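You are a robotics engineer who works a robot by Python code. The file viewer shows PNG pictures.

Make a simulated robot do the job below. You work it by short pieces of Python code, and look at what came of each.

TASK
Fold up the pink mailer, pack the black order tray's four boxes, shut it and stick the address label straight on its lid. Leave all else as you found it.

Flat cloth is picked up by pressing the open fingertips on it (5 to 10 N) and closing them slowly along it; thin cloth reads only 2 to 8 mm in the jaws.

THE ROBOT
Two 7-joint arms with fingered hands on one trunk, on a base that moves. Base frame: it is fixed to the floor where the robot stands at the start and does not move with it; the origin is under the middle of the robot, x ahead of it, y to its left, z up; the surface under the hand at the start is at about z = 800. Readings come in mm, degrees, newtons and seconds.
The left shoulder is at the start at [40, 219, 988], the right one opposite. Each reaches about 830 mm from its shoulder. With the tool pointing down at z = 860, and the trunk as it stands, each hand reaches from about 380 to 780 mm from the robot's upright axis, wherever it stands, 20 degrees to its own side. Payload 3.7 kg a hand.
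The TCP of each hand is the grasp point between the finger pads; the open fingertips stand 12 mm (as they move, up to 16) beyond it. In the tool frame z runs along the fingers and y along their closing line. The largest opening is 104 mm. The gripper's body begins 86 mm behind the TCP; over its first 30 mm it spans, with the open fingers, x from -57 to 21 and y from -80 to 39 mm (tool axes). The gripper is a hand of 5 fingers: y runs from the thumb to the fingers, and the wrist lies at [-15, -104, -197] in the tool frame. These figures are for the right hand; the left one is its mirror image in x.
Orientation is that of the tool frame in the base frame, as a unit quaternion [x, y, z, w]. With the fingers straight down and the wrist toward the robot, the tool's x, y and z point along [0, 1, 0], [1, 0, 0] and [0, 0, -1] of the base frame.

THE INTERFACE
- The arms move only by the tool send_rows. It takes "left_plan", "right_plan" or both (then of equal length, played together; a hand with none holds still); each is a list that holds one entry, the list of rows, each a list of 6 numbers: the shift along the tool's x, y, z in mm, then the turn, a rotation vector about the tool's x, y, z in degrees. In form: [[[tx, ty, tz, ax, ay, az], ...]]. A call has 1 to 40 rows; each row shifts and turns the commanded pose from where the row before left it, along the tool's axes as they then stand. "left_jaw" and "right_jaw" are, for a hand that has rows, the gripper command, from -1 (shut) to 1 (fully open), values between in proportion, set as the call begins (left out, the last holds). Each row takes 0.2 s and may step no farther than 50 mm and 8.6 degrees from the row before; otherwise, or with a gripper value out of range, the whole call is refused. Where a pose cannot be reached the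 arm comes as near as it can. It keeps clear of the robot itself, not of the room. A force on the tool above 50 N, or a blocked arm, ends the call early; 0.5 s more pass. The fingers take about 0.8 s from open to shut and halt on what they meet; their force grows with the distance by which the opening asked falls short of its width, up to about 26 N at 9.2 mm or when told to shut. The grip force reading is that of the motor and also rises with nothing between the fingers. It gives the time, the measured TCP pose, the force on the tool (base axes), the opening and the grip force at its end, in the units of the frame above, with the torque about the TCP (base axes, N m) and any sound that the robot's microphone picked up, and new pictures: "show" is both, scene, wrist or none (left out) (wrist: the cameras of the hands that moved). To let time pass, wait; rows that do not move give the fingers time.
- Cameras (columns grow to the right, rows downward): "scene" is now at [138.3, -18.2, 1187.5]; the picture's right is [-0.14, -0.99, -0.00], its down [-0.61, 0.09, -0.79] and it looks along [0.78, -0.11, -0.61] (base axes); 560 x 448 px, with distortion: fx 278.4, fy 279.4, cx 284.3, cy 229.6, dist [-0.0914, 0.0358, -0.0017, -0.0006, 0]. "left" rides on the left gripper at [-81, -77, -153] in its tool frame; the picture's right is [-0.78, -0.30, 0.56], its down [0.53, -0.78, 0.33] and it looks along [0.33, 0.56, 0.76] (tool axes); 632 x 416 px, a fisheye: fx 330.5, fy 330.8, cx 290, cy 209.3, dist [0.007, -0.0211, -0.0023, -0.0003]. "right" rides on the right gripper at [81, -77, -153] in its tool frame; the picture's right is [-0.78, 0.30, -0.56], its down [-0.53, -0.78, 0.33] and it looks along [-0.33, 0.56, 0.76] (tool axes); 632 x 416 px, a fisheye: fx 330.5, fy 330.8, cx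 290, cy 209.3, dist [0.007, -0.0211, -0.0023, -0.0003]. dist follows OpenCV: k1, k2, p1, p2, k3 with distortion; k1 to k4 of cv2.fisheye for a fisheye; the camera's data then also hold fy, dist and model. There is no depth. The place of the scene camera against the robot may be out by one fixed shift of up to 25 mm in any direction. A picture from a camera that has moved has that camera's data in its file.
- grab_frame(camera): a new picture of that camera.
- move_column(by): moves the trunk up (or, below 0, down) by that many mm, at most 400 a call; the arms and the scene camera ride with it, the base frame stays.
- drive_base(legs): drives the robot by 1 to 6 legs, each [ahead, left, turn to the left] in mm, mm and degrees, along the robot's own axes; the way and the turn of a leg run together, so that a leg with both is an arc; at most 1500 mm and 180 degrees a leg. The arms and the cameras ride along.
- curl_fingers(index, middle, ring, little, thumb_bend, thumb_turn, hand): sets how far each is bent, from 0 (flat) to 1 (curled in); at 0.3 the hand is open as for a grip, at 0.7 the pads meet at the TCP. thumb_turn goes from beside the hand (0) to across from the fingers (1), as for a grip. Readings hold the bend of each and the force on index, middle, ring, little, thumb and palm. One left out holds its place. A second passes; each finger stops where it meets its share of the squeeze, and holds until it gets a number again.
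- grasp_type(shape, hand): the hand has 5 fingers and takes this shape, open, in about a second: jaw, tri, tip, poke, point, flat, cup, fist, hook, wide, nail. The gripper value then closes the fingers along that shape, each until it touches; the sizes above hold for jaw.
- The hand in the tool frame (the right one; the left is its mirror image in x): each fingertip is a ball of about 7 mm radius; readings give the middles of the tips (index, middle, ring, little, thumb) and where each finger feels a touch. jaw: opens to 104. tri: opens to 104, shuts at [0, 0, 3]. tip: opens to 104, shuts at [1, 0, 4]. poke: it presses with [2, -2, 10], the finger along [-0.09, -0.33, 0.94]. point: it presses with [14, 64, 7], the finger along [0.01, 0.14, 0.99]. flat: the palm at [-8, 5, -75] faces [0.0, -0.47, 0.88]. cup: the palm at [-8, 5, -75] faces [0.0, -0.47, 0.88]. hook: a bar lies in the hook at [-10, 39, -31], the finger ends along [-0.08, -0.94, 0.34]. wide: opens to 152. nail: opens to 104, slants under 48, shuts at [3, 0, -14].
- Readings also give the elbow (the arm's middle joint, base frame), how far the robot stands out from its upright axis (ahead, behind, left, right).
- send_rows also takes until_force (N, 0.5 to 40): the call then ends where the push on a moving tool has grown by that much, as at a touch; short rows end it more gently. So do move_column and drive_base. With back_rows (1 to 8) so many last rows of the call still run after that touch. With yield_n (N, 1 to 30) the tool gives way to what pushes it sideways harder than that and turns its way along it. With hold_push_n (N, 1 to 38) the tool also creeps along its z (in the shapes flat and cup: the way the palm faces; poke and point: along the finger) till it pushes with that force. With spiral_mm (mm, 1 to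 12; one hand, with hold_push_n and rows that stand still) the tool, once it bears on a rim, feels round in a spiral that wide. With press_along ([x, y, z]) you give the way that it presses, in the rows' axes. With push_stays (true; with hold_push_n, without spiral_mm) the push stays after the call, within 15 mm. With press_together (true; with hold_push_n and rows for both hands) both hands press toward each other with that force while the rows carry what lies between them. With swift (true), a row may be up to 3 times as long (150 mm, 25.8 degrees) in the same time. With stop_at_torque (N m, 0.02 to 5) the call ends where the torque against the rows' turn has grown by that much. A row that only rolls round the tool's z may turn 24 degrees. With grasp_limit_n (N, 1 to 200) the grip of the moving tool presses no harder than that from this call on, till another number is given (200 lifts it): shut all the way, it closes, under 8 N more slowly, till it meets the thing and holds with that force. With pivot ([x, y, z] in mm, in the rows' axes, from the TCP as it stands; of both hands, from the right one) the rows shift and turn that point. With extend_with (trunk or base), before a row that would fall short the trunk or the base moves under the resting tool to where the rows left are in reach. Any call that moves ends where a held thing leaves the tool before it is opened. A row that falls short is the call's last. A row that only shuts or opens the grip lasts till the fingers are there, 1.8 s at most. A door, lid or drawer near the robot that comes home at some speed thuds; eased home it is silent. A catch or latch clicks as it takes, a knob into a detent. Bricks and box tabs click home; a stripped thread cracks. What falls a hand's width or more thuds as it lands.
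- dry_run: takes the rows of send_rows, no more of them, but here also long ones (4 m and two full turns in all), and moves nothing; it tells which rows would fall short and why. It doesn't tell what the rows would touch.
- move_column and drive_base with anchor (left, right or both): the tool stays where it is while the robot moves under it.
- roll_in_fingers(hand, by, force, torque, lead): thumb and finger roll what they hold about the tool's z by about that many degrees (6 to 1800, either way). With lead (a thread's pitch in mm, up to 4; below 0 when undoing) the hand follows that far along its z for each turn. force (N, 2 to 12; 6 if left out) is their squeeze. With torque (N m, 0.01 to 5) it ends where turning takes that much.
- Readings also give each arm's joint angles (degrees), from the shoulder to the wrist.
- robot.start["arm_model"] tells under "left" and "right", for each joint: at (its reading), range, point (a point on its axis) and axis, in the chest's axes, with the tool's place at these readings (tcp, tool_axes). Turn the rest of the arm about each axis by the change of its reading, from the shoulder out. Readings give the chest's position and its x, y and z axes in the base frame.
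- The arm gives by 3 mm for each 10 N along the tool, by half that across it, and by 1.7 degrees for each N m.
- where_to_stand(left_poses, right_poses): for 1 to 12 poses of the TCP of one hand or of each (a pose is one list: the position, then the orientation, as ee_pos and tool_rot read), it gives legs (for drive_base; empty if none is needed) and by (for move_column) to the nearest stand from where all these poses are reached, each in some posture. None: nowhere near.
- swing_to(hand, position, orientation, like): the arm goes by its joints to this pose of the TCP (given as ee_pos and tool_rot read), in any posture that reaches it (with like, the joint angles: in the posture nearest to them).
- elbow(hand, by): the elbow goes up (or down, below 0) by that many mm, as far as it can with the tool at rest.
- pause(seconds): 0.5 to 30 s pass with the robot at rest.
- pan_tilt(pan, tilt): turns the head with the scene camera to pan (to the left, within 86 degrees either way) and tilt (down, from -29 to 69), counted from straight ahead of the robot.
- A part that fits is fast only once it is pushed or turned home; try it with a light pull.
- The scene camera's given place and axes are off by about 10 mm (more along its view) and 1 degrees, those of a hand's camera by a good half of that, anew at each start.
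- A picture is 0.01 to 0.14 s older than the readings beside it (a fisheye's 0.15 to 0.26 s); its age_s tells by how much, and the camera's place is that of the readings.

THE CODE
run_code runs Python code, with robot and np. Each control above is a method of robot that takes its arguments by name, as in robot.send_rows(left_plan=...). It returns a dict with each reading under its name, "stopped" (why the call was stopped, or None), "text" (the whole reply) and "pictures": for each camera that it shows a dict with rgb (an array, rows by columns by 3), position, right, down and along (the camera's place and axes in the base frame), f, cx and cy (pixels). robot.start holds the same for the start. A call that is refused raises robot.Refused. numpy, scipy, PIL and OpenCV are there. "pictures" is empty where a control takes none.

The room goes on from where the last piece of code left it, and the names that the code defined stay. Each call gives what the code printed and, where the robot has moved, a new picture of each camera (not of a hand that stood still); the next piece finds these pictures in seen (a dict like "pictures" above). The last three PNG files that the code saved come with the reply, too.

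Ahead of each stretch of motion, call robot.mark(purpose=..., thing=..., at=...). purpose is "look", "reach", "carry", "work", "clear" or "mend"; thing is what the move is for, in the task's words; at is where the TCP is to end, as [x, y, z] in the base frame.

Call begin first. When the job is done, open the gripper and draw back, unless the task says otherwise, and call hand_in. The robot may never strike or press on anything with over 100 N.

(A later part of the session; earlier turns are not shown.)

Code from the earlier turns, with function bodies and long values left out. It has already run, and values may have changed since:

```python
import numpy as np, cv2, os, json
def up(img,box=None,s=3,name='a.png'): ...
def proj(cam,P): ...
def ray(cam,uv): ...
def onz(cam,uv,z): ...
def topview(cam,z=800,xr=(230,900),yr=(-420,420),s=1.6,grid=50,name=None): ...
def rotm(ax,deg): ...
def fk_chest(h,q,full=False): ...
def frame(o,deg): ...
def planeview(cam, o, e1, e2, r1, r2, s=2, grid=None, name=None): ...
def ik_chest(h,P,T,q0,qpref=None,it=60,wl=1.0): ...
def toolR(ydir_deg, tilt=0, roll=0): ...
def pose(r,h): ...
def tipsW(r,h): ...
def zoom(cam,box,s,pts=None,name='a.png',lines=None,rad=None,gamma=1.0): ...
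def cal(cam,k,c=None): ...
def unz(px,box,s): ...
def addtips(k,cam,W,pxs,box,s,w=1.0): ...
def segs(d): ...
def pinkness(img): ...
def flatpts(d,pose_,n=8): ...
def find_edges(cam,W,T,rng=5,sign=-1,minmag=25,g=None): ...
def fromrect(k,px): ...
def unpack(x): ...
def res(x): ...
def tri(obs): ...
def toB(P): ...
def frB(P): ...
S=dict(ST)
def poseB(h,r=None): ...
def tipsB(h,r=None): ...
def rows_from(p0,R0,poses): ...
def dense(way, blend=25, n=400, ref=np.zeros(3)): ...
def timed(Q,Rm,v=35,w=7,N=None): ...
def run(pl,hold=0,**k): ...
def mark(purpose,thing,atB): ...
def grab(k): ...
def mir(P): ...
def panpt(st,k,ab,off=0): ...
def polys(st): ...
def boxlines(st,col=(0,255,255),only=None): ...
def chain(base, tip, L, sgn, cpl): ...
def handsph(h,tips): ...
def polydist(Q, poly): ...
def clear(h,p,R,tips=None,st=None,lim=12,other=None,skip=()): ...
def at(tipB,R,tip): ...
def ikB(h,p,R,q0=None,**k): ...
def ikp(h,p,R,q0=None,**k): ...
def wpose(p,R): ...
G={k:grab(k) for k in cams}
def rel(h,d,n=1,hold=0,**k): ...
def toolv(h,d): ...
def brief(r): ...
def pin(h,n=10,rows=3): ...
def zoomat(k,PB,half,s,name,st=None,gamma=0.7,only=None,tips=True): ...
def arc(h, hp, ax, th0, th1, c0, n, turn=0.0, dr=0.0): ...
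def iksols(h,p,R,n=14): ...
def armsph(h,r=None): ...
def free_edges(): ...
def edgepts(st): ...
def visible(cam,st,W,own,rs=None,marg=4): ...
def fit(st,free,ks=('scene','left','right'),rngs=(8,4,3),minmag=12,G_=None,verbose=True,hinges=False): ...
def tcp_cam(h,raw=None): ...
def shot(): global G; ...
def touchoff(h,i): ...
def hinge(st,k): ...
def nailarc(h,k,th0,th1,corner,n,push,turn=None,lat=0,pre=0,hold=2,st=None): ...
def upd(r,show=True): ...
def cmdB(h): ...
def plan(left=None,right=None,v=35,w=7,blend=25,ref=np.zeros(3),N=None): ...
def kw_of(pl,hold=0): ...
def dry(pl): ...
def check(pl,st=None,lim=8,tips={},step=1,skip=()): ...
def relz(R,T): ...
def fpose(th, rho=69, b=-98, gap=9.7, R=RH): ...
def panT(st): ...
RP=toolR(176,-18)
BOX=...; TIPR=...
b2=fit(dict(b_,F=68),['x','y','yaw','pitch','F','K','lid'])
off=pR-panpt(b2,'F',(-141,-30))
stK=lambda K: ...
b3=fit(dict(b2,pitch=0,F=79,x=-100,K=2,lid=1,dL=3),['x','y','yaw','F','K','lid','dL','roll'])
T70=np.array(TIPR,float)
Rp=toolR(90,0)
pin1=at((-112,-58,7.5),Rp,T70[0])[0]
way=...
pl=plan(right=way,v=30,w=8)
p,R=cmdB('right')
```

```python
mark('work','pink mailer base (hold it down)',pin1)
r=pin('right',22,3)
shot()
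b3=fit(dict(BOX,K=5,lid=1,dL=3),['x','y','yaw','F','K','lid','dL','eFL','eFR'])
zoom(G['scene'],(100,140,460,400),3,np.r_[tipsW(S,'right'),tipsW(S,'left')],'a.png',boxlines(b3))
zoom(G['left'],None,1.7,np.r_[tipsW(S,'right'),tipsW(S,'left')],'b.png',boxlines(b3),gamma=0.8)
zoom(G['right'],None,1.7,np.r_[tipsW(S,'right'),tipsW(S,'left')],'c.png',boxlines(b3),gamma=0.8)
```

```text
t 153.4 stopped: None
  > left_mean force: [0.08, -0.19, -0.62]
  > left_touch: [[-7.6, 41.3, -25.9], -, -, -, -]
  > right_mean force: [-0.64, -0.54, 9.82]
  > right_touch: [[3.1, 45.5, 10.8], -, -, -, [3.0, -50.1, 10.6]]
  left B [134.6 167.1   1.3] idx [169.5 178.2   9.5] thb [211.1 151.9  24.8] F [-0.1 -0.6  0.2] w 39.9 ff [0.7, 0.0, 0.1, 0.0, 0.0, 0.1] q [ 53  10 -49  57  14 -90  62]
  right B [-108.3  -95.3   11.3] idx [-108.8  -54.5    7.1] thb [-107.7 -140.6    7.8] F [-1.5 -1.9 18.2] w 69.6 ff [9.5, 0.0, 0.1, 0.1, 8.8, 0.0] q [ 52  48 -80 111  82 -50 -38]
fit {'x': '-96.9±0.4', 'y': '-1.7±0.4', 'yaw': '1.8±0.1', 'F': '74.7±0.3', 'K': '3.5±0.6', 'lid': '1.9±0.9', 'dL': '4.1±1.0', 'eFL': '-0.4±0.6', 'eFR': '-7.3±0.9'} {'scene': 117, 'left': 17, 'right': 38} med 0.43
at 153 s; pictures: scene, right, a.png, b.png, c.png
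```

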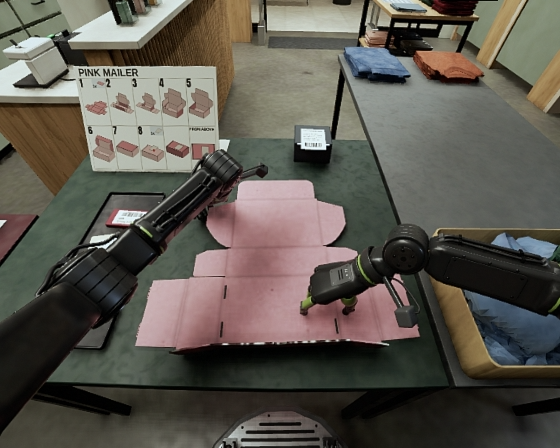

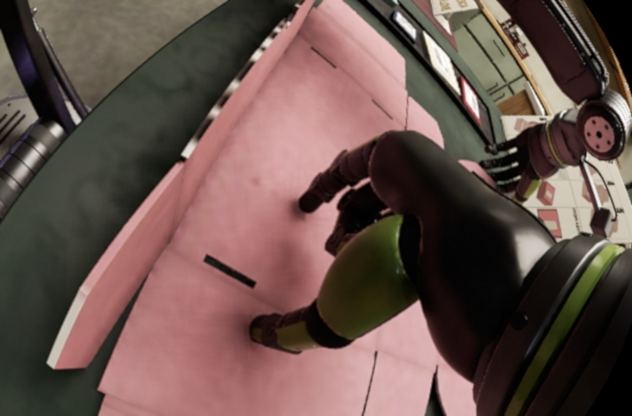

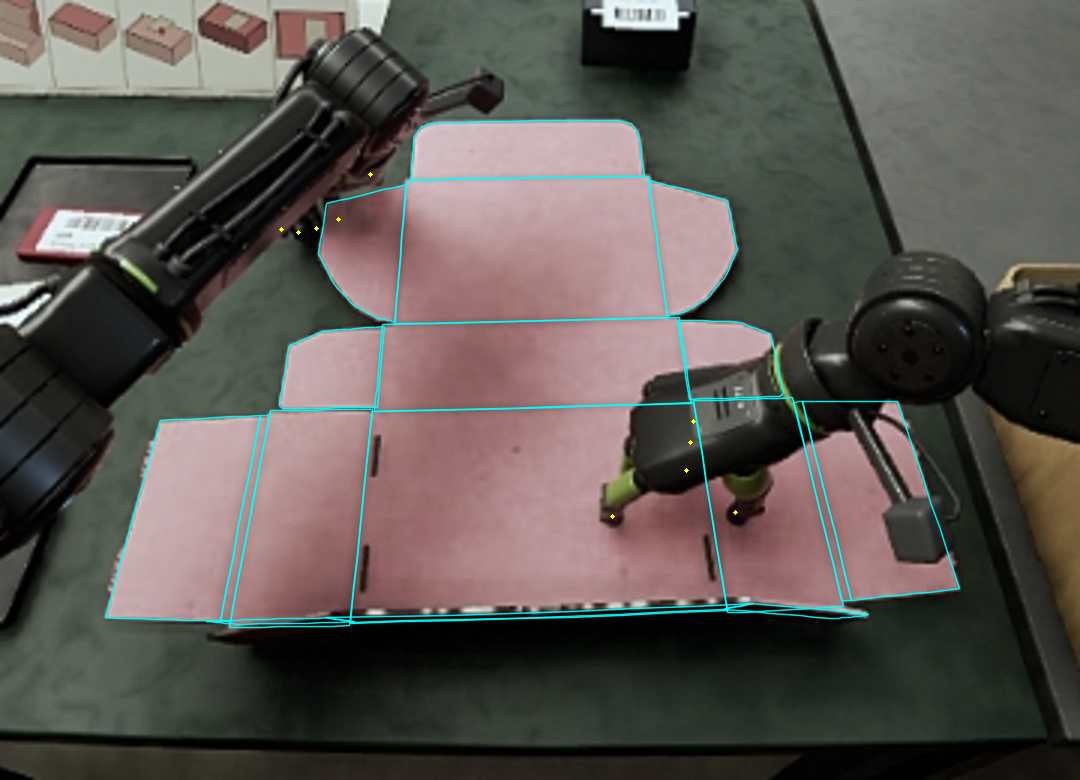

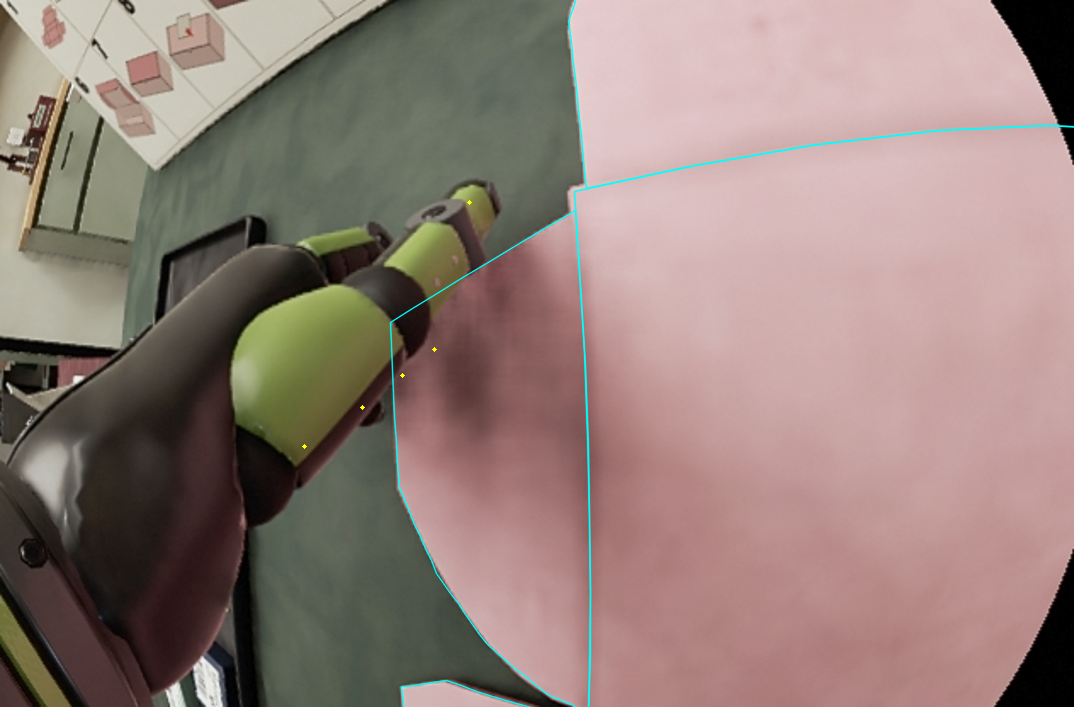

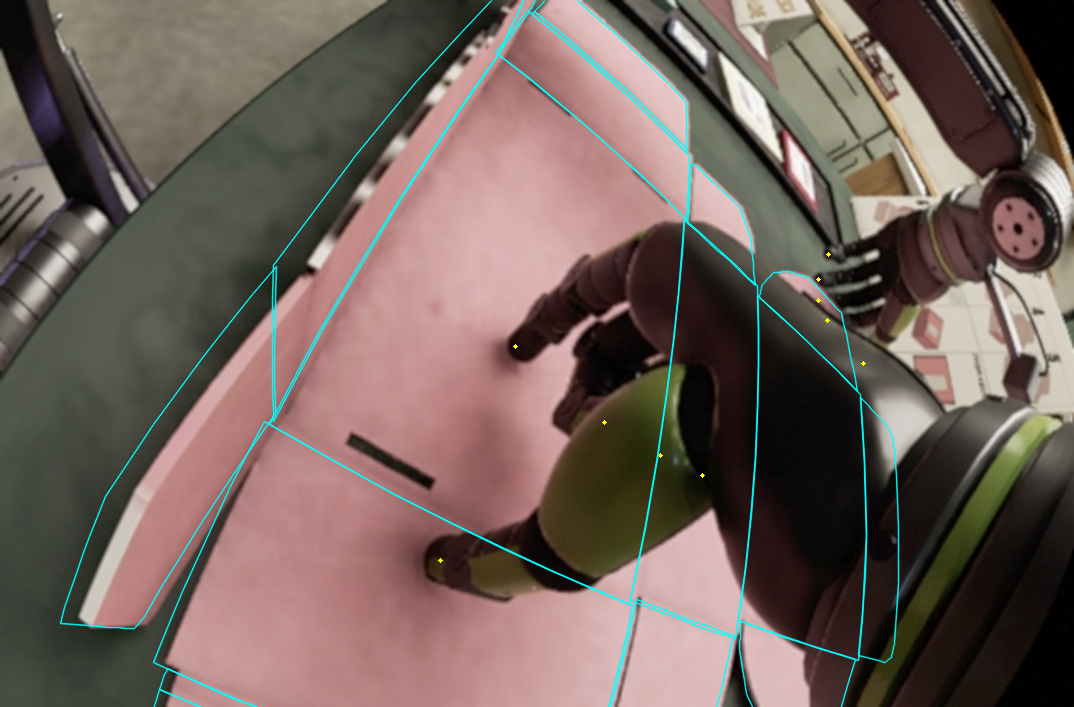

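```python
b3=fit(dict(b3,F=80,eFL=-8,eFR=-8),['x','y','yaw','F','K','lid','dL','eFL','eFR'])
BOX.update({k:b3[k] for k in ('x','y','yaw','F','eFL','eFR')})
HKL=np.array(S['left_fingertips'],float)
def lidst(K,load=1.0): return dict(BOX,K=K,lid=6*load,dL=5*load)
def lpose(K,load=1.0):
    la=np.interp(K,[4,45],[271,267]); lb=np.interp(K,[4,45],[171,167])
    c=panpt(lidst(K,load),'dL',(la,lb),-9.7)
    hd=np.interp(K,[4,45,100,140],[35,35,22,15]); tl=np.interp(K,[4,25,100,140],[-10,-10,-30,-38]); ro=np.interp(K,[4,60,140],[10,10,0])
    return at(c,toolR(hd,tl)@rotm([0,1,0],ro),HKL[0])
q=S['left_joint angles']
for K in (4,15,30,45,60,75,90,105,120,130,140):
    p,R=lpose(K); q,e,ea,pts=ikB('left',p,R,q)
    print(K,np.round(p),np.round(q).astype(int),round(e,1),'el',np.round(pts[3]),clear('left',p,R,st=lidst(K),lim=20,other=('right',*poseB('right'),None),skip=('i2',)), clear('right',*poseB('right'),st=lidst(K),lim=15,skip=('i2','t2','i1','t1')))
print(poseB('left')[0])
```

```text
fit {'x': '-95.4±0.4', 'y': '-2.6±0.6', 'yaw': '2.1±0.1', 'F': '73.8±0.4', 'K': '1.8±0.9', 'lid': '3.8±1.3', 'dL': '6.3±1.2', 'eFL': '-0.3±0.6', 'eFR': '-6.8±0.7'} {'scene': 117, 'left': 15, 'right': 45} med 0.68
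4 [133. 167.  12.] [ 62  16 -71  59  33 -87  73] 0.0 el [-146.  286.  258.] {'dL': ('i1', -2.3), 'table': ('m2', 12.5)} {}
15 [125. 166.  48.] [ 73  21 -87  67  49 -86  81] 0.0 el [-132.  308.  310.] {'dL': ('i1', -0.5)} {}
30 [102. 164.  93.] [ 83  25 -96  76  60 -88  86] 0.0 el [-129.  328.  358.] {'lid': ('t1', 17.1), 'dL': ('t1', 0.0)} {}
45 [ 70. 161. 132.] [  91   28 -100   85   70  -90   89] 0.0 el [-134.  347.  399.] {'lid': ('t1', 15.7), 'T': ('t1', 19.6), 'dL': ('m2', -0.2)} {}
60 [ 29. 161. 163.] [  97   33 -103   95   78  -90   89] 0.0 el [-148.  371.  427.] {'lid': ('t1', 15.4), 'T': ('t1', 19.0), 'dL': ('m2', -0.5)} {}
75 [-18. 161. 182.] [ 101   39 -102  105   83  -90   90] 0.0 el [-166.  397.  441.] {'lid': ('t0', 19.0), 'T': ('t0', 19.3), 'dL': ('m2', -0.7)} {}
90 [-67. 161. 189.] [ 102   44 -101  115   87  -90   91] 0.0 el [-185.  421.  442.] {'dL': ('m2', -1.0)} {}
105 [-115.  161.  183.] [ 100   49 -100  124   89  -89   93] 0.0 el [-202.  441.  432.] {'dL': ('m2', -1.3)} {'lid': ('palm', -0.9), 'dR': ('wrist', -26.5)}
120 [-159.  161.  164.] [ 95  53 -98 131  87 -87  96] 0.0 el [-216.  456.  411.] {'dL': ('m2', -1.8)} {'K': ('l0', 4.3), 'lid': ('palm', -16.3), 'dR': ('thenar', -25.6)}
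130 [-185.  161.  145.] [ 89  55 -96 135  84 -87  97] 0.0 el [-226.  465.  391.] {'dL': ('m2', -2.0)} {'K': ('l0', -5.2), 'lid': ('palm', -16.0), 'dR': ('t0', -13.3)}
140 [-207.  161.  122.] [ 82  57 -94 138  79 -86  96] 0.0 el [-236.  471.  367.] {'dL': ('m2', -2.1)} {'K': ('r0', -1.4), 'lid': ('i0', -9.8), 'dR': ('t0', -14.6)}
[134.58589116 167.12832624   1.3303485 ]
at 153 s; pictures: none, as the robot has not moved
```

```python
print([j['range'] for j in robot.start['arm_model']['left']['joints']] if 'joints' in robot.start['arm_model']['left'] else robot.start['arm_model']['left'])
b3=fit(dict(b3,F=80,eFL=-8,eFR=-8),['x','y','yaw','K','lid','dL'],rngs=(4,3,2))
BOX.update({k:b3[k] for k in ('x','y','yaw','F','eFL','eFR')})
def lpose(K,load=1.0):
    la=np.interp(K,[4,45,90],[271,270,267]); lb=np.interp(K,[4,45],[171,167])
    c=panpt(lidst(K,load),'dL',(la,lb),-9.7)
    hd=np.interp(K,[4,35,60,100,140],[35,38,38,28,22]); tl=np.interp(K,[4,35,100,140],[-10,-23,-33,-42]); ro=np.interp(K,[4,60,140],[10,10,3])
    return at(c,toolR(hd,tl)@rotm([0,1,0],ro),HKL[0])
q=S['left_joint angles']
T70=np.array(S['right_fingertips'],float)
Rp=toolR(90,0); pin2=at(panpt(BOX,'base',(-35,-180),7.3),Rp,T70[0])[0]; print(pin2)
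for K in (4,15,30,45,60,75,90,105,120,130,140):
    p,R=lpose(K); q,e,ea,pts=ikB('left',p,R,q)
    print(K,np.round(p),np.round(q).astype(int),round(e,1),clear('left',p,R,st=lidst(K),lim=20,other=('right',pin2,Rp,None),skip=('i2','m2')), clear('right',pin2,Rp,st=lidst(K),lim=15,skip=('i2','t2','i1','t1')))
```

```text
{'at': [84.95, 8.72, -34.63, 79.37, 33.9, -114.93, 35.33], 'range': [[-66.0, 170.0], [-23.0, 147.0], [-147.0, 147.0], [2.0, 144.0], [-164.0, 164.0], [-115.0, 115.0], [-172.0, 172.0]], 'point': [[38.9, 151.8, 0.4], [38.9, 220.4, 0.4], [132.6, 234.8, -7.8], [354.4, 257.2, -10.7], [404.7, 213.2, 58.0], [471.7, 109.1, 213.9], [504.8, 109.0, 170.0]], 'axis': [[0.0, -1.0, 0.0012], [0.087, 0.0012, 0.9962], [-0.9847, -0.1515, 0.0862], [0.0749, -0.814, -0.576], [-0.3363, 0.5232, -0.7831], [-0.4614, -0.8164, -0.3473], [-0.6027, 0.0012, 0.798]], 'slides': [False, False, False, False, False, False, False], 'tcp': [576.3, 93.8, 16.8], 'tool_axes': [[-0.0001, 1.0, -0.0015], [1.0, 0.0001, 0.0011], [0.0011, -0.0015, -1.0]]}
fit {'x': '-95.8±0.2', 'y': '-3.3±0.5', 'yaw': '2.2±0.1', 'K': '3.1±0.7', 'lid': '2.1±1.0', 'dL': '4.9±1.0'} {'scene': 88, 'left': 17, 'right': 44} med 0.69
[-123.74373491 -225.34037929   11.8       ]
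4 [132. 167.  12.] [ 62  17 -71  60  33 -87  73] 0.0 {'dL': ('i1', -2.3), 'table': ('i1', 17.0)} {}
15 [124. 165.  51.] [ 75  20 -88  63  55 -86  78] 0.0 {'dL': ('i1', 1.2)} {}
30 [103. 161. 100.] [ 84  23 -95  68  71 -88  79] 0.0 {'dL': ('t1', 5.9)} {}
45 [ 71. 158. 140.] [ 92  27 -99  76  80 -90  83] 0.0 {'dL': ('m1', 8.9)} {}
60 [ 30. 157. 170.] [  97   32 -102   87   87  -91   88] 0.0 {'dL': ('m1', 9.2)} {}
75 [-17. 157. 187.] [ 101   38 -102  100   90  -91   91] 0.0 {'dL': ('m1', 10.0)} {}
90 [-66. 157. 192.] [ 102   43 -102  111   92  -90   94] 0.0 {'dL': ('m1', 10.1)} {}
105 [-115.  157.  185.] [ 101   47 -101  121   93  -89   96] 0.0 {'dL': ('m1', 9.0)} {}
120 [-159.  157.  166.] [ 96  52 -99 128  91 -88  99] 0.0 {'dL': ('m1', 6.7)} {}
130 [-185.  157.  148.] [ 90  54 -97 132  89 -87 100] 0.0 {'dL': ('m1', 4.9)} {'dR': ('palm', 10.2)}
140 [-207.  157.  125.] [ 83  56 -96 135  85 -86 100] 0.0 {'dL': ('m1', 3.0)} {'dR': ('palm', 2.9)}
at 153 s; pictures: none, as the robot has not moved
```

```python
way=[lpose(K) for K in (8,14,21,28,35,42)]
pl=plan(left=way,v=22,w=5)
print(len(pl['left']))
mark('work','pink mailer back wall (fold up)',pl['left'][-1][0])
r=run(pl,hold=2)
shot()
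b3=fit(dict(lidst(42)),['K','lid','dL'],rngs=(14,8,4,3))
zoom(G['scene'],(100,100,460,400),3,np.r_[tipsW(S,'right'),tipsW(S,'left')],'a.png',boxlines(b3))
zoom(G['left'],None,1.7,np.r_[tipsW(S,'right'),tipsW(S,'left')],'b.png',boxlines(b3),gamma=0.8)
zoom(G['right'],None,1.7,np.r_[tipsW(S,'right'),tipsW(S,'left')],'c.png',boxlines(b3),gamma=0.8)
```

```text
8
t 155.9 stopped: None
  > left_mean force: [0.79, 0.4, -1.59]
  > left_touch: [[-7.1, 28.1, -18.1], -, -, -, -]
  > right_mean force: [-0.52, -0.17, 22.17]
  > right_touch: [[4.5, 38.7, 11.4], -, -, -, [5.6, -40.1, 12.4]]
  left B [ 77.7 159.2 134.3] idx [113.3 172.5 134.3] thb [158.2 151.5 144.5] F [ 0.4  0.3 -0.8] w 39.9 ff [1.7, 0.1, 0.1, 0.1, 0.1, 0.0] q [  62   18  -47   75   37 -115   66]
  right B [-106.5  -92.9   13.7] idx [-106.8  -57.3    9.5] thb [-107.3 -128.6   10.5] F [-1.3  1.2 23. ] w 57.9 ff [4.3, 0.0, 0.0, 0.0, 18.4, 0.1] q [ 52  48 -79 111  82 -50 -37]
fit {'K': '38.5±0.6', 'lid': '7.3±0.9', 'dL': '14.6±1.0'} {'scene': 125, 'left': 33, 'right': 58} med 0.81
at 156 s; pictures: scene, right, left, a.png, b.png, c.png
```

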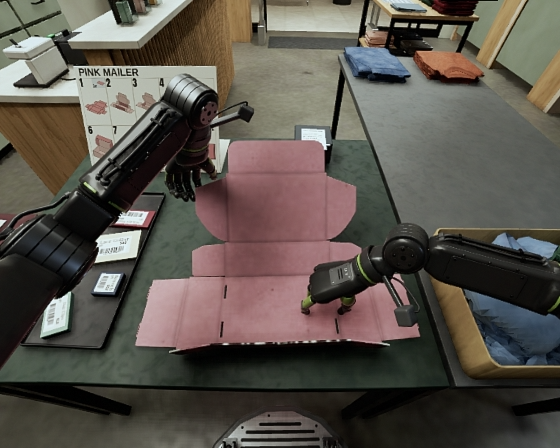

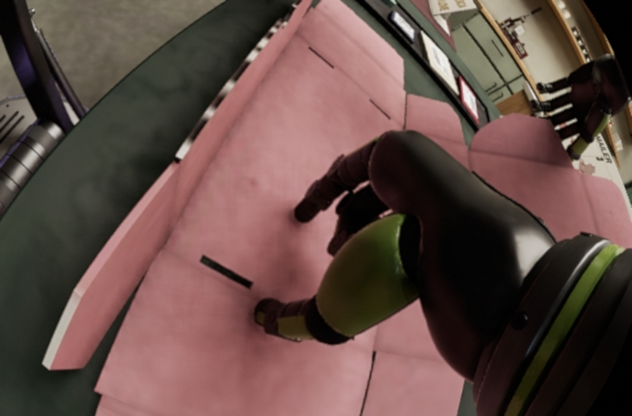

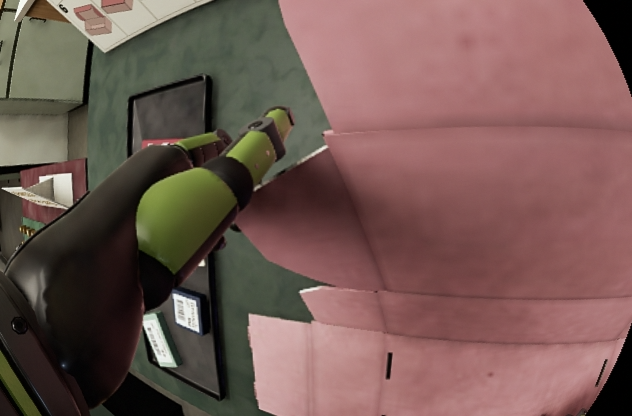

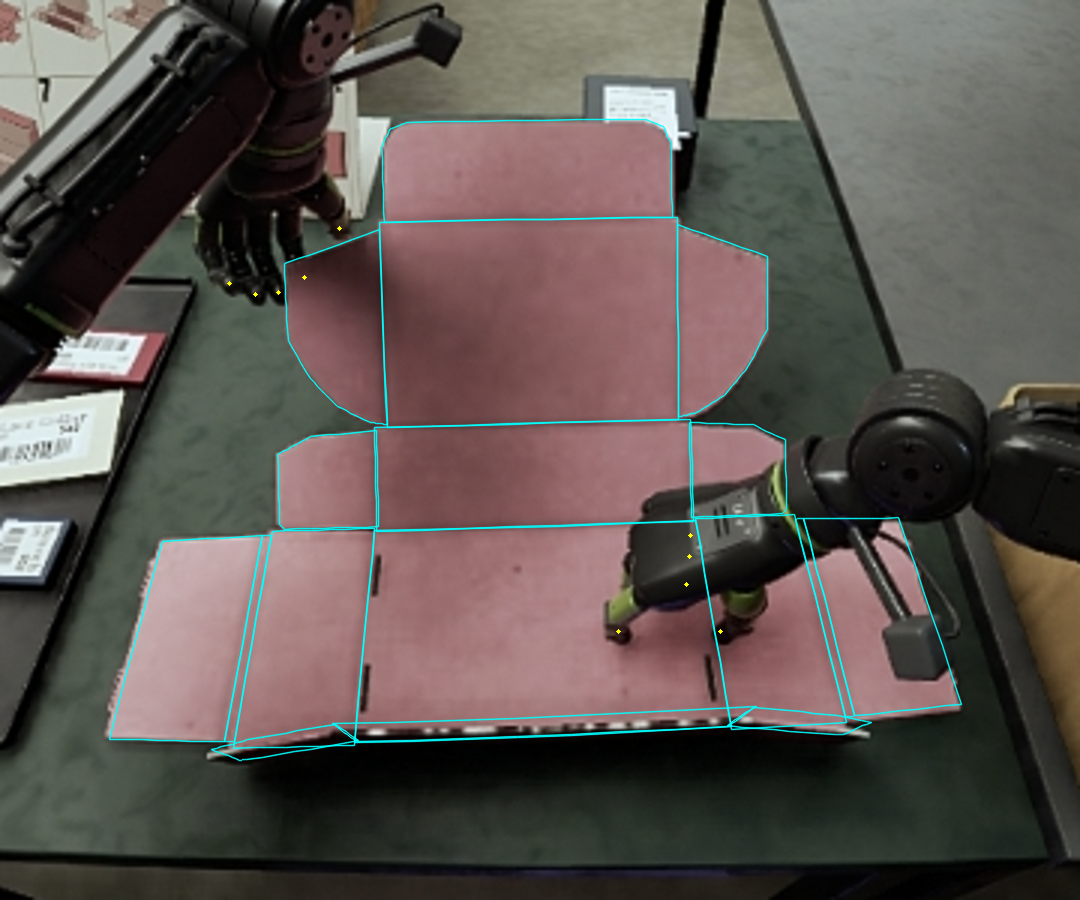

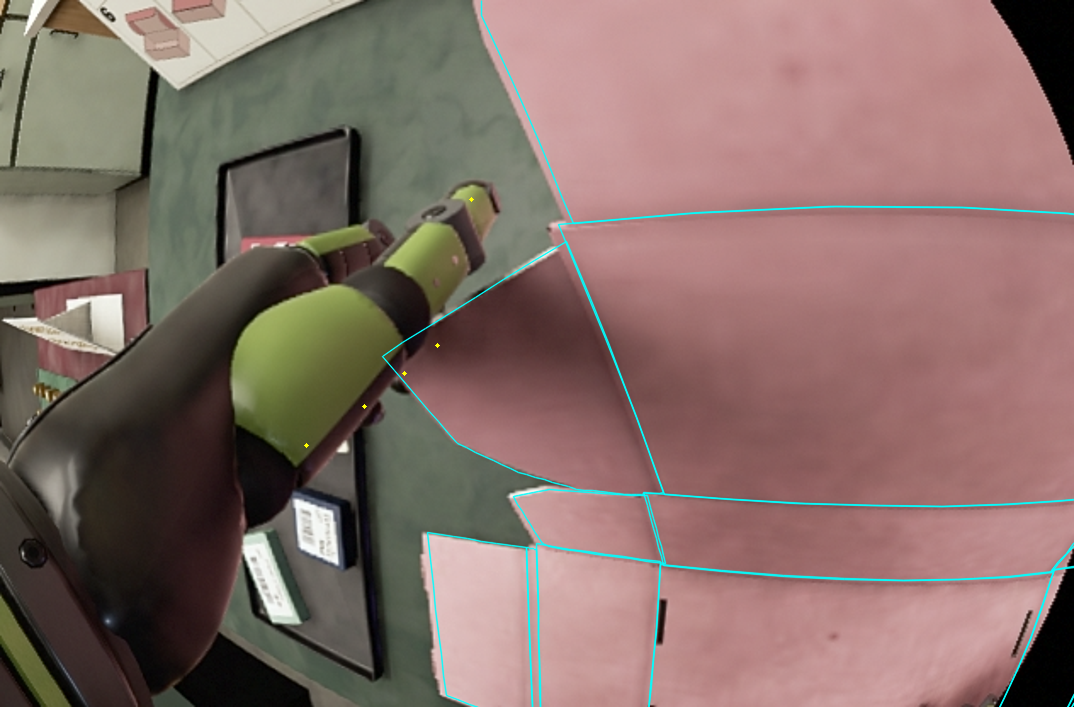

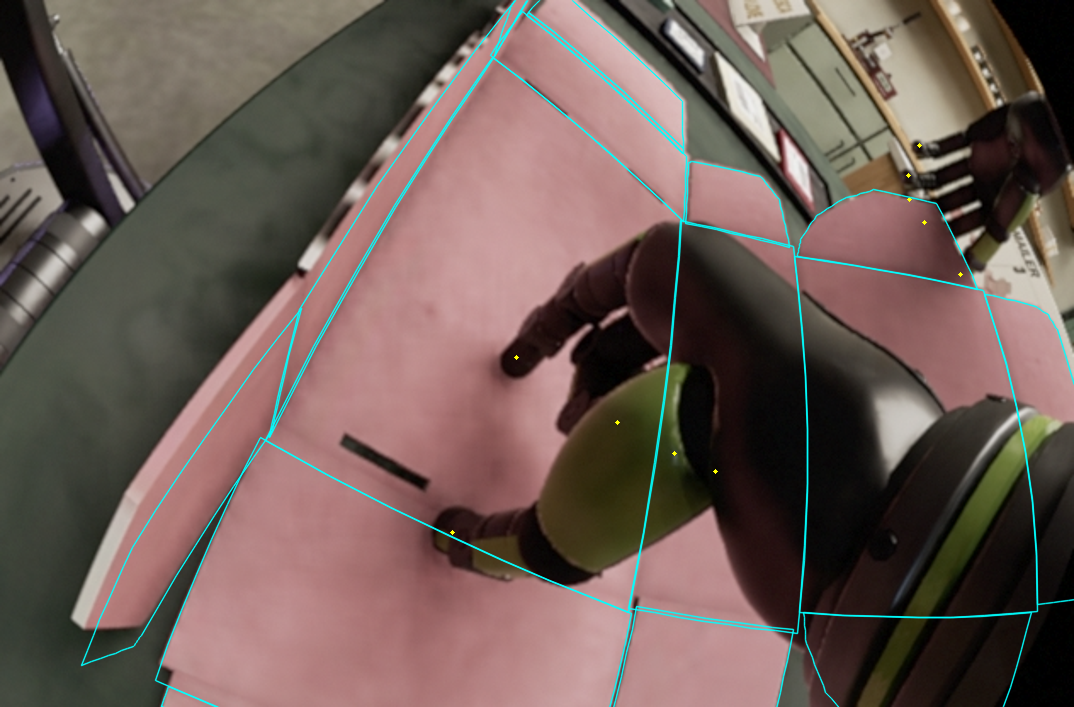

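```python
b3=fit(dict(b3,F=77),['x','y','yaw','F','K','lid','dL'],rngs=(4,3,2))
BOX.update({k:b3[k] for k in ('x','y','yaw','F')})
Rr,tt=panT(b3)['dL']; print('index local',np.round(Rr.T@(tipsB('left')[0]-tt),1),'thumb',np.round(Rr.T@(tipsB('left')[4]-tt),1))
def lidst(K,load=1.0): return dict(BOX,K=K,lid=7*load,dL=6+8*load)
def lpose(K,load=1.0):
    la=np.interp(K,[38,70,100],[271,271,269]); lb=np.interp(K,[38,70],[166,162])
    c=panpt(lidst(K,load),'dL',(la,lb),-9.7)
    hd=np.interp(K,[38,60,100,140],[38,38,28,22]); tl=np.interp(K,[38,100,140],[-24,-33,-42]); ro=np.interp(K,[38,60,140],[10,10,3])
    return at(c,toolR(hd,tl)@rotm([0,1,0],ro),HKL[0])
q=S['left_joint angles']
for K in (38.5,50,60,70,80,90,105,120,130,140):
    p,R=lpose(K); q,e,ea,pts=ikB('left',p,R,q)
    print(K,np.round(p),np.round(q).astype(int),round(e,1),clear('left',p,R,st=lidst(K),lim=20,other=('right',pin2,Rp,None),skip=('i2',)))
pl=plan(left=[lpose(K) for K in (46,54,62,70,80)],v=25,w=5); dry(pl)
```

```text
fit {'x': '-96.3±0.2', 'y': '-3.7±0.4', 'yaw': '2.2±0.1', 'F': '75.8±0.3', 'K': '38.1±0.5', 'lid': '7.9±0.7', 'dL': '14.5±0.9'} {'scene': 132, 'left': 23, 'right': 55} med 0.66
index local [272.3 167.8  -8.9] thumb [310.2 139.7 -27.1]
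38.5 [ 79. 157. 133.] [ 90  26 -98  74  78 -90  82] 0.0 {'lid': ('t1', 19.4), 'dL': ('m2', 1.7)}
50 [ 50. 155. 158.] [  95   29 -101   82   84  -91   86] 0.0 {'lid': ('t1', 18.4), 'dL': ('m2', -0.3)}
60 [ 22. 152. 175.] [  99   32 -102   89   88  -91   89] 0.0 {'lid': ('t1', 18.4), 'dL': ('m2', -1.9)}
70 [-10. 151. 187.] [ 101   36 -103   97   91  -91   91] 0.0 {'lid': ('t1', 18.9), 'T': ('t0', 17.8), 'dL': ('m2', -2.3)}
80 [-43. 152. 193.] [ 103   39 -103  105   92  -91   93] 0.0 {'T': ('t0', 17.5), 'dL': ('m2', -2.6)}
90 [-76. 152. 193.] [ 103   43 -102  113   93  -90   95] 0.0 {'T': ('t0', 18.7), 'dL': ('m2', -2.6)}
105 [-125.  152.  183.] [ 101   47 -101  122   93  -89   98] 0.0 {'dL': ('m2', -2.8)}
120 [-168.  151.  162.] [ 95  51 -99 130  91 -88 101] 0.0 {'dL': ('m2', -3.0)}
130 [-193.  151.  142.] [ 90  53 -98 133  88 -87 102] 0.0 {'dL': ('m2', -3.0)}
140 [-214.  151.  118.] [ 82  55 -96 135  83 -86 102] 0.0 {'dL': ('m2', -2.9)}
dry: every row is in reach []
at 156 s; pictures: scene
```

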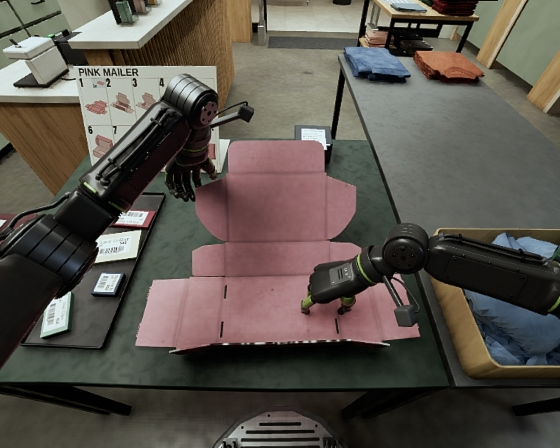

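```python
def lpose(K,load=1.0):
    la=np.interp(K,[38,70,100],[272,273,271]); lb=np.interp(K,[38,70],[167,164])
    c=panpt(lidst(K,load),'dL',(la,lb),-9.5)
    hd=np.interp(K,[38,60,100,140],[38,28,16,12]); tl=np.interp(K,[38,100,140],[-24,-34,-42]); ro=np.interp(K,[38,60,140],[10,10,5])
    return at(c,toolR(hd,tl)@rotm([0,1,0],ro),HKL[0])
q=S['left_joint angles']
for K in (38.5,50,60,70,80,90,105,120,130,140):
    p,R=lpose(K); q,e,ea,pts=ikB('left',p,R,q)
    print(K,np.round(p),np.round(q).astype(int),round(e,1),clear('left',p,R,st=lidst(K),lim=20,other=('right',pin2,Rp,None),skip=('i2',)), clear('right',*poseB('right'),st=lidst(K),lim=15,skip=('i2','t2','i1','t1')))
pl=plan(left=[lpose(K) for K in (46,54,62,70,78,84)],v=25,w=5); dry(pl)
```

```text
38.5 [ 79. 158. 134.] [ 90  26 -98  74  78 -90  81] 0.0 {'dL': ('m2', 1.9)} {}
50 [ 49. 159. 160.] [  95   30 -100   83   83  -90   80] 0.0 {'lid': ('t1', 17.0), 'dL': ('m2', 1.6)} {}
60 [ 20. 160. 177.] [  98   34 -101   90   86  -90   79] 0.0 {'lid': ('t1', 15.0), 'T': ('t1', 18.4), 'dL': ('m2', 1.7)} {}
70 [-12. 160. 190.] [ 101   37 -102   98   89  -91   80] 0.0 {'lid': ('t1', 15.3), 'T': ('t0', 17.8), 'dL': ('m2', 1.4)} {}
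80 [-45. 161. 196.] [ 103   40 -102  105   91  -91   81] 0.0 {'lid': ('t1', 17.7), 'T': ('t0', 18.2), 'dL': ('m2', 1.5)} {}
90 [-79. 161. 196.] [ 103   43 -102  112   93  -90   83] 0.0 {'dL': ('m2', 1.7)} {}
105 [-127.  161.  185.] [ 101   47 -101  122   93  -90   85] 0.0 {'dL': ('m2', 1.5)} {'lid': ('palm', -5.1), 'dR': ('wrist', -30.2)}
120 [-171.  160.  164.] [  97   50 -100  129   91  -88   89] 0.0 {'dL': ('m2', 0.8)} {'K': ('l0', 2.4), 'lid': ('palm', -16.0), 'dR': ('thenar', -24.6)}
130 [-196.  160.  143.] [ 91  52 -99 133  88 -88  91] 0.0 {'dL': ('m2', 0.5)} {'K': ('l0', -6.4), 'lid': ('palm', -16.0), 'dR': ('t0', -17.7)}
140 [-217.  160.  119.] [ 85  53 -98 135  84 -87  91] 0.0 {'lid': ('t2', 16.5), 'dL': ('m2', 0.2)} {'K': ('r0', -3.6), 'lid': ('m0', -10.8), 'dR': ('t0', -13.7)}
dry: every row is in reach []
at 156 s; pictures: scene
```

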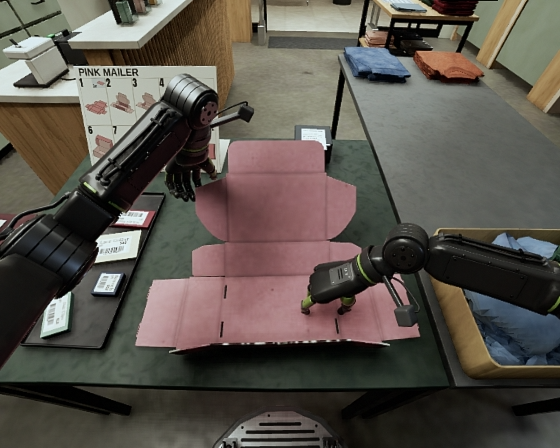

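```python
mark('work','pink mailer back wall (fold up)',pl['left'][-1][0])
r=run(pl,hold=2)
shot()
b3=fit(dict(lidst(84)),['K','lid','dL','x','y','yaw'],rngs=(14,8,4,3))
Rr,tt=panT(b3)['dL']; print('index local',np.round(Rr.T@(tipsB('left')[0]-tt),1),'thumb',np.round(Rr.T@(tipsB('left')[4]-tt),1))
zoom(G['scene'],(60,40,460,400),2.5,np.r_[tipsW(S,'right'),tipsW(S,'left')],'a.png',boxlines(b3))
zoom(G['left'],None,1.7,np.r_[tipsW(S,'right'),tipsW(S,'left')],'b.png',boxlines(b3),gamma=0.8)
zoom(G['right'],None,1.7,np.r_[tipsW(S,'right'),tipsW(S,'left')],'c.png',boxlines(b3),gamma=0.8)
```

```text
t 158.9 stopped: None
  > left_mean force: [1.13, -0.15, -0.24]
  > left_touch: [-, [11.0, 31.9, -2.7], -, -, -]
  > right_mean force: [-0.06, 1.46, 21.39]
  > right_touch: [[3.3, 41.6, 12.3], -, -, -, [4.7, -40.5, 10.7]]
  left B [-58.3 162.  195.9] idx [-21.3 164.8 191.5] thb [ 17.4 131.9 199.7] F [0.7 0.4 0.1] w 39.9 ff [0.1, 1.4, 0.0, 0.1, 0.0, 0.1] q [  76   39  -68  108   77 -112   80]
  right B [-106.8  -92.6   13.6] idx [-106.9  -54.7    9. ] thb [-107.8 -129.6   10.6] F [-0.2  1.4 20.9] w 61.1 ff [6.2, 0.0, 0.1, 0.1, 15.3, 0.0] q [ 52  48 -80 110  82 -50 -37]
fit {'K': '86.1±0.4', 'lid': '6.5±0.5', 'dL': '8.8±0.8', 'x': '-95.7±0.2', 'y': '-3.1±0.4', 'yaw': '2.5±0.1'} {'scene': 120, 'left': 62, 'right': 55} med 0.81
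index local [271.7 163.6 -10.9] thumb [278.2 123.6 -42.8]
at 159 s; pictures: scene, left, a.png, b.png, c.png
```

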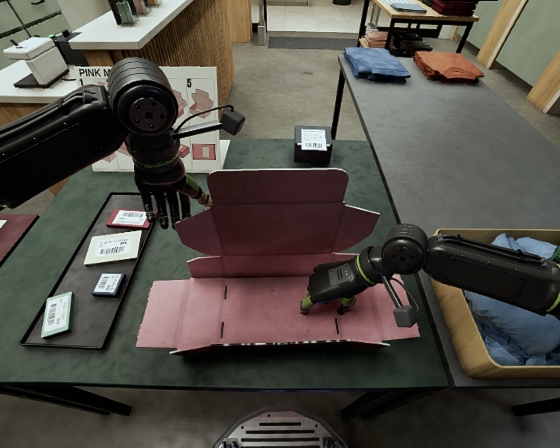

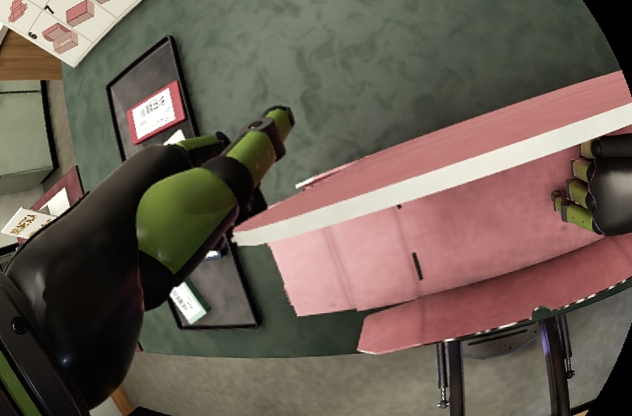

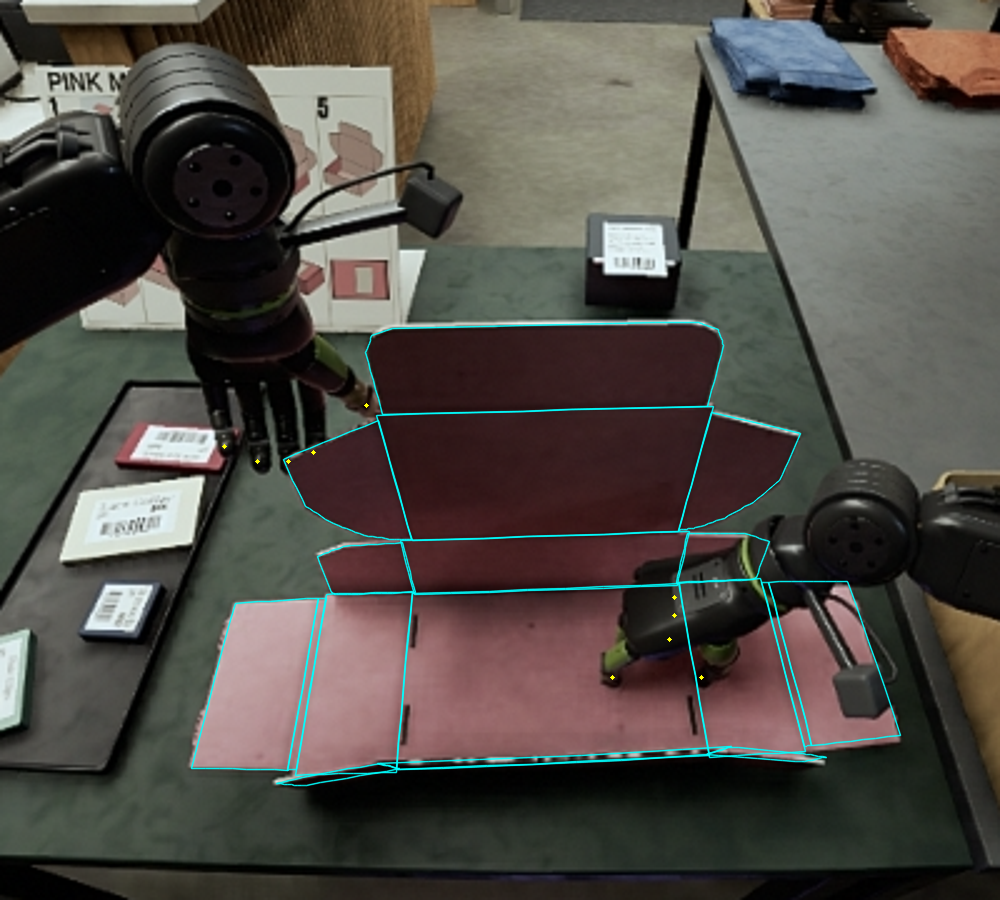

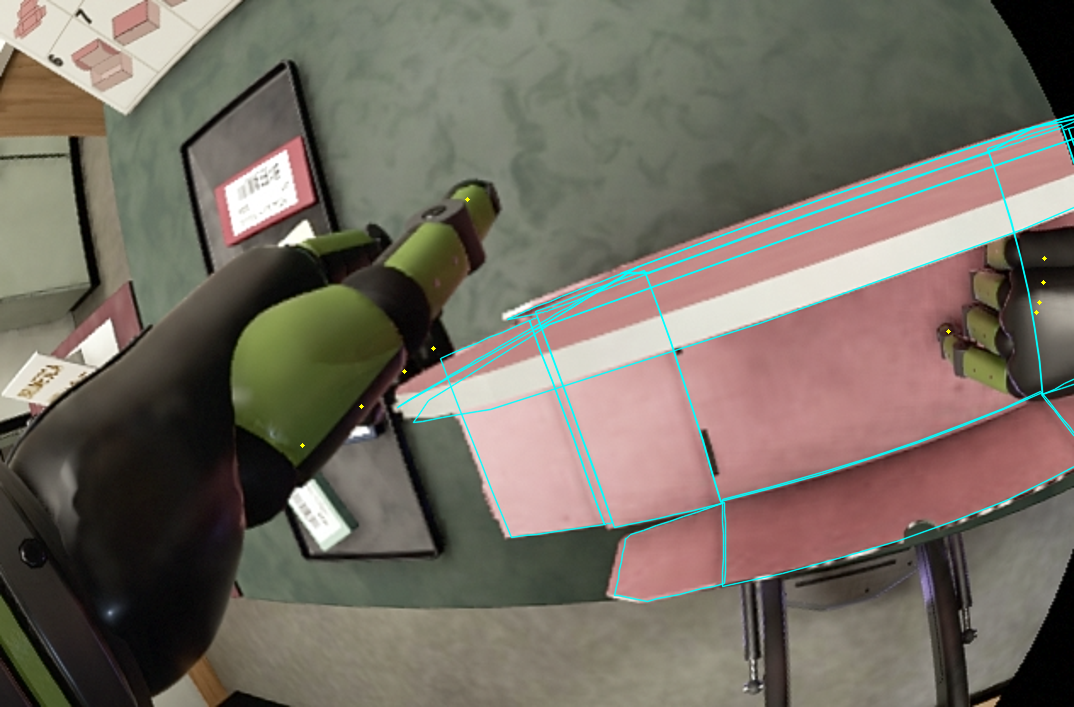

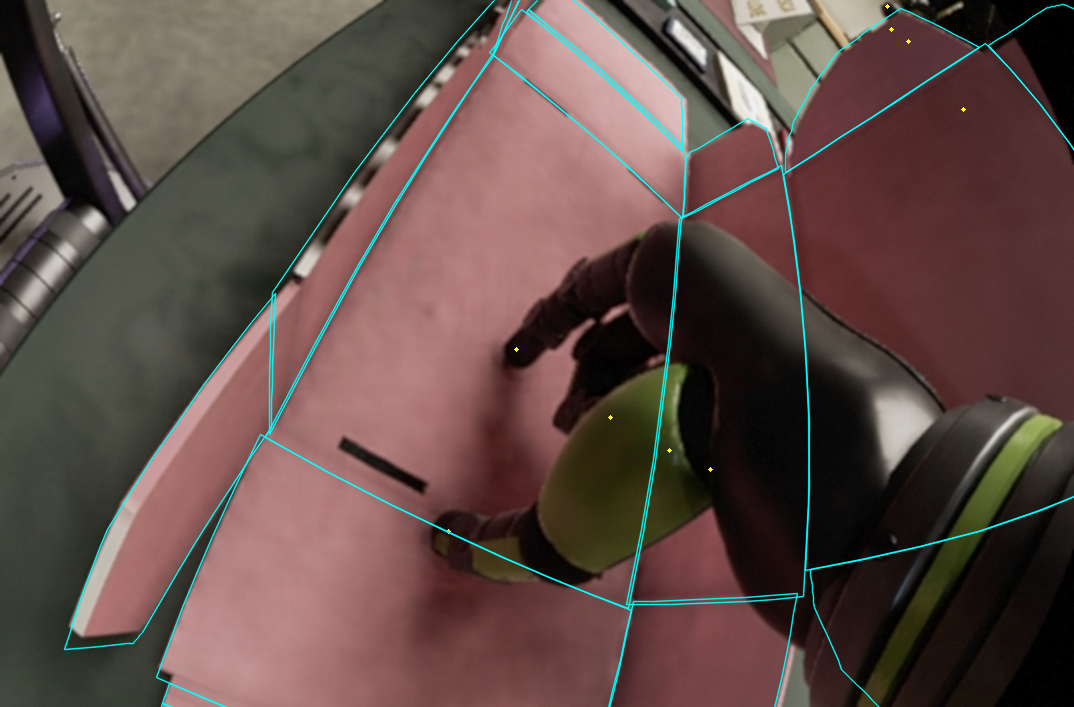

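```python
BOX.update({k:b3[k] for k in ('x','y','yaw')})
def lidst(K,load=1.0): return dict(BOX,K=K,lid=6.5*load,dL=9*load)
def lpose(K,load=1.0):
    la=np.interp(K,[38,70,100],[271,272,270]); lb=np.interp(K,[38,70],[166,163])
    c=panpt(lidst(K,load),'dL',(la,lb),-10.5)
    hd=np.interp(K,[38,60,100,140],[30,25,14,10]); tl=np.interp(K,[38,100,140],[-26,-34,-42]); ro=np.interp(K,[38,60,140],[10,10,6])
    return at(c,toolR(hd,tl)@rotm([0,1,0],ro),HKL[0])
pl=plan(left=[lpose(K,(K-42)/44) for K in (78,70,62,54,46)],v=35,w=6)
check(pl,lambda i:lidst(46,0.1) if i==len(pl['left'])-1 else dict(BOX,K=0,lid=0,dL=0),skip=('i2','m2'))
mark('work','pink mailer back wall (ease back before the overbend)',pl['left'][-1][0])
r=run(pl,hold=2)
print(cmdB('right')[0],poseB('right')[0])
```

```text
near: {'l:dL': (('t1', 5.0), 5)}
t 160.6 stopped: None
  > left_mean force: [0.64, -0.31, -0.47]
  > left_touch: [-, [12.3, 31.9, -11.9], -, -, -]
  > right_mean force: [0.72, 2.06, 21.43]
  > right_touch: [[3.1, 41.8, 12.3], -, -, -, [4.7, -40.9, 10.9]]
  left B [ 78.8 162.1 135.3] idx [115.4 169.1 133.3] thb [157.  140.  142.4] F [ 0.7 -0.1 -0.6] w 39.9 ff [0.1, 0.4, 0.0, 0.1, 0.0, 0.0] q [ 82  27 -84  73  70 -95  68]
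  right B [-106.9  -93.1   13.6] idx [-107.2  -53.4    9.4] thb [-107.4 -129.    10.3] F [-0.6  2.1 22.3] w 61.3 ff [5.7, 0.0, 0.0, 0.0, 15.6, 0.1] q [ 52  48 -80 111  82 -50 -37]
[-106.82678861  -93.36816262    6.94084345] [-106.93603696  -93.0580651    13.6303485 ]
at 161 s; pictures: scene, left
```

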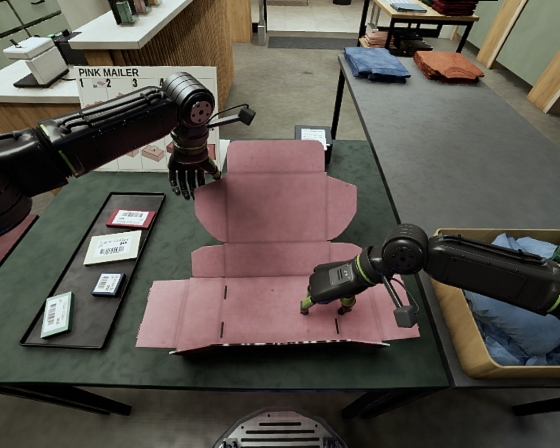

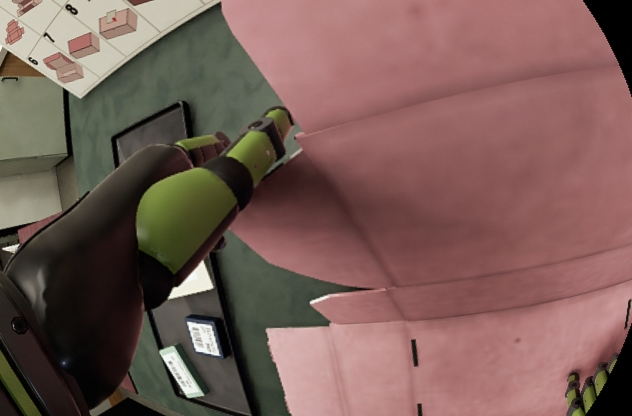

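```python
T61=np.array(S['right_fingertips'],float)
Rp=toolR(90,1.0); pin2=at(panpt(BOX,'base',(-33,-186),7.3),Rp,T61[0])[0]; print(pin2, np.round(T61@Rp.T+pin2,1)[[0,4]])
p,R=cmdB('right')
pl=plan(right=[(p+[0,0,20],R),(pin2+[0,10,16],Rp),(pin2+[0,0,8],Rp)],v=35,blend=12)
n=len(pl['right']); pL=lpose(40,0)
pl['left']=timed(*dense([cmdB('left'),pL],0),35,7,2)+[pL]*(n-2)
check(pl,lidst(40,0),skip=('i2','m2','t2'))
mark('reach','pink mailer right side flap (to hold it down)',pin2)
r=run(pl)
mark('work','pink mailer right side flap (hold it down)',pin2)
r=pin('right',24,3)
shot()
b3=fit(dict(lidst(40,0)),['K','lid','dL','x','y','yaw'],rngs=(10,6,4,3))
Rr,tt=panT(b3)['dL']; print('index local',np.round(Rr.T@(tipsB('left')[0]-tt),1),'thumb',np.round(Rr.T@(tipsB('left')[4]-tt),1))
zoom(G['scene'],(60,40,500,400),2.5,np.r_[tipsW(S,'right'),tipsW(S,'left')],'a.png',boxlines(b3))
```

```text
[-120.62405583 -229.99191682   10.90822979] [[-120.6 -190.3    7.3]
 [-121.4 -265.8    7.1]]
near: {'l:dL': (('i1', -1.0), 0)}
t 162.9 stopped: None
  left B [ 93.8 164.8 114.4] idx [130.1 173.1 112.6] thb [172.6 145.4 121.6] F [0.1 0.3 0.1] w 39.9 ff [0.1, 0.0, 0.0, 0.0, 0.0, 0.0] q [ 81  25 -84  68  69 -93  67]
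  right B [-123.1 -233.8   15.5] idx [-122.4 -192.    11.6] thb [-123.4 -276.5   12.4] F [-0.7  0.1  0.3] w 71.2 ff [0.0, 0.0, 0.0, 0.0, 0.1, 0.1] q [ 46  69 -74 110 102 -51 -64]
t 164.0 stopped: None
  > left_mean force: [0.17, -0.03, -0.32]
  > right_mean force: [-1.66, -0.94, 14.62]
  > right_touch: [[3.8, 45.1, 10.7], -, -, -, [2.1, -49.9, 10.5]]
  left B [ 92.7 166.2 116.1] idx [129.  174.5 114.3] thb [171.5 146.8 123.3] F [ 0.8  0.1 -0.1] w 39.9 ff [0.2, 0.1, 0.0, 0.0, 0.0, 0.1] q [ 81  25 -84  68  69 -93  67]
  right B [-122.1 -230.8   12.5] idx [-122.6 -189.4    8.4] thb [-122.9 -275.3    9.4] F [-3.1 -2.2 23.1] w 69.3 ff [11.7, 0.0, 0.1, 0.1, 11.1, 0.0] q [ 46  68 -74 109 102 -51 -65]
fit {'K': '37.9±0.6', 'lid': '1.1±0.9', 'dL': '2.3±0.8', 'x': '-99.4±0.2', 'y': '-1.9±0.3', 'yaw': '2.1±0.1'} {'scene': 153, 'left': 39, 'right': 48} med 0.39
index local [272.4 167.8 -10. ] thumb [310.3 137.8 -28. ]
at 164 s; pictures: scene, right, left, a.png
```

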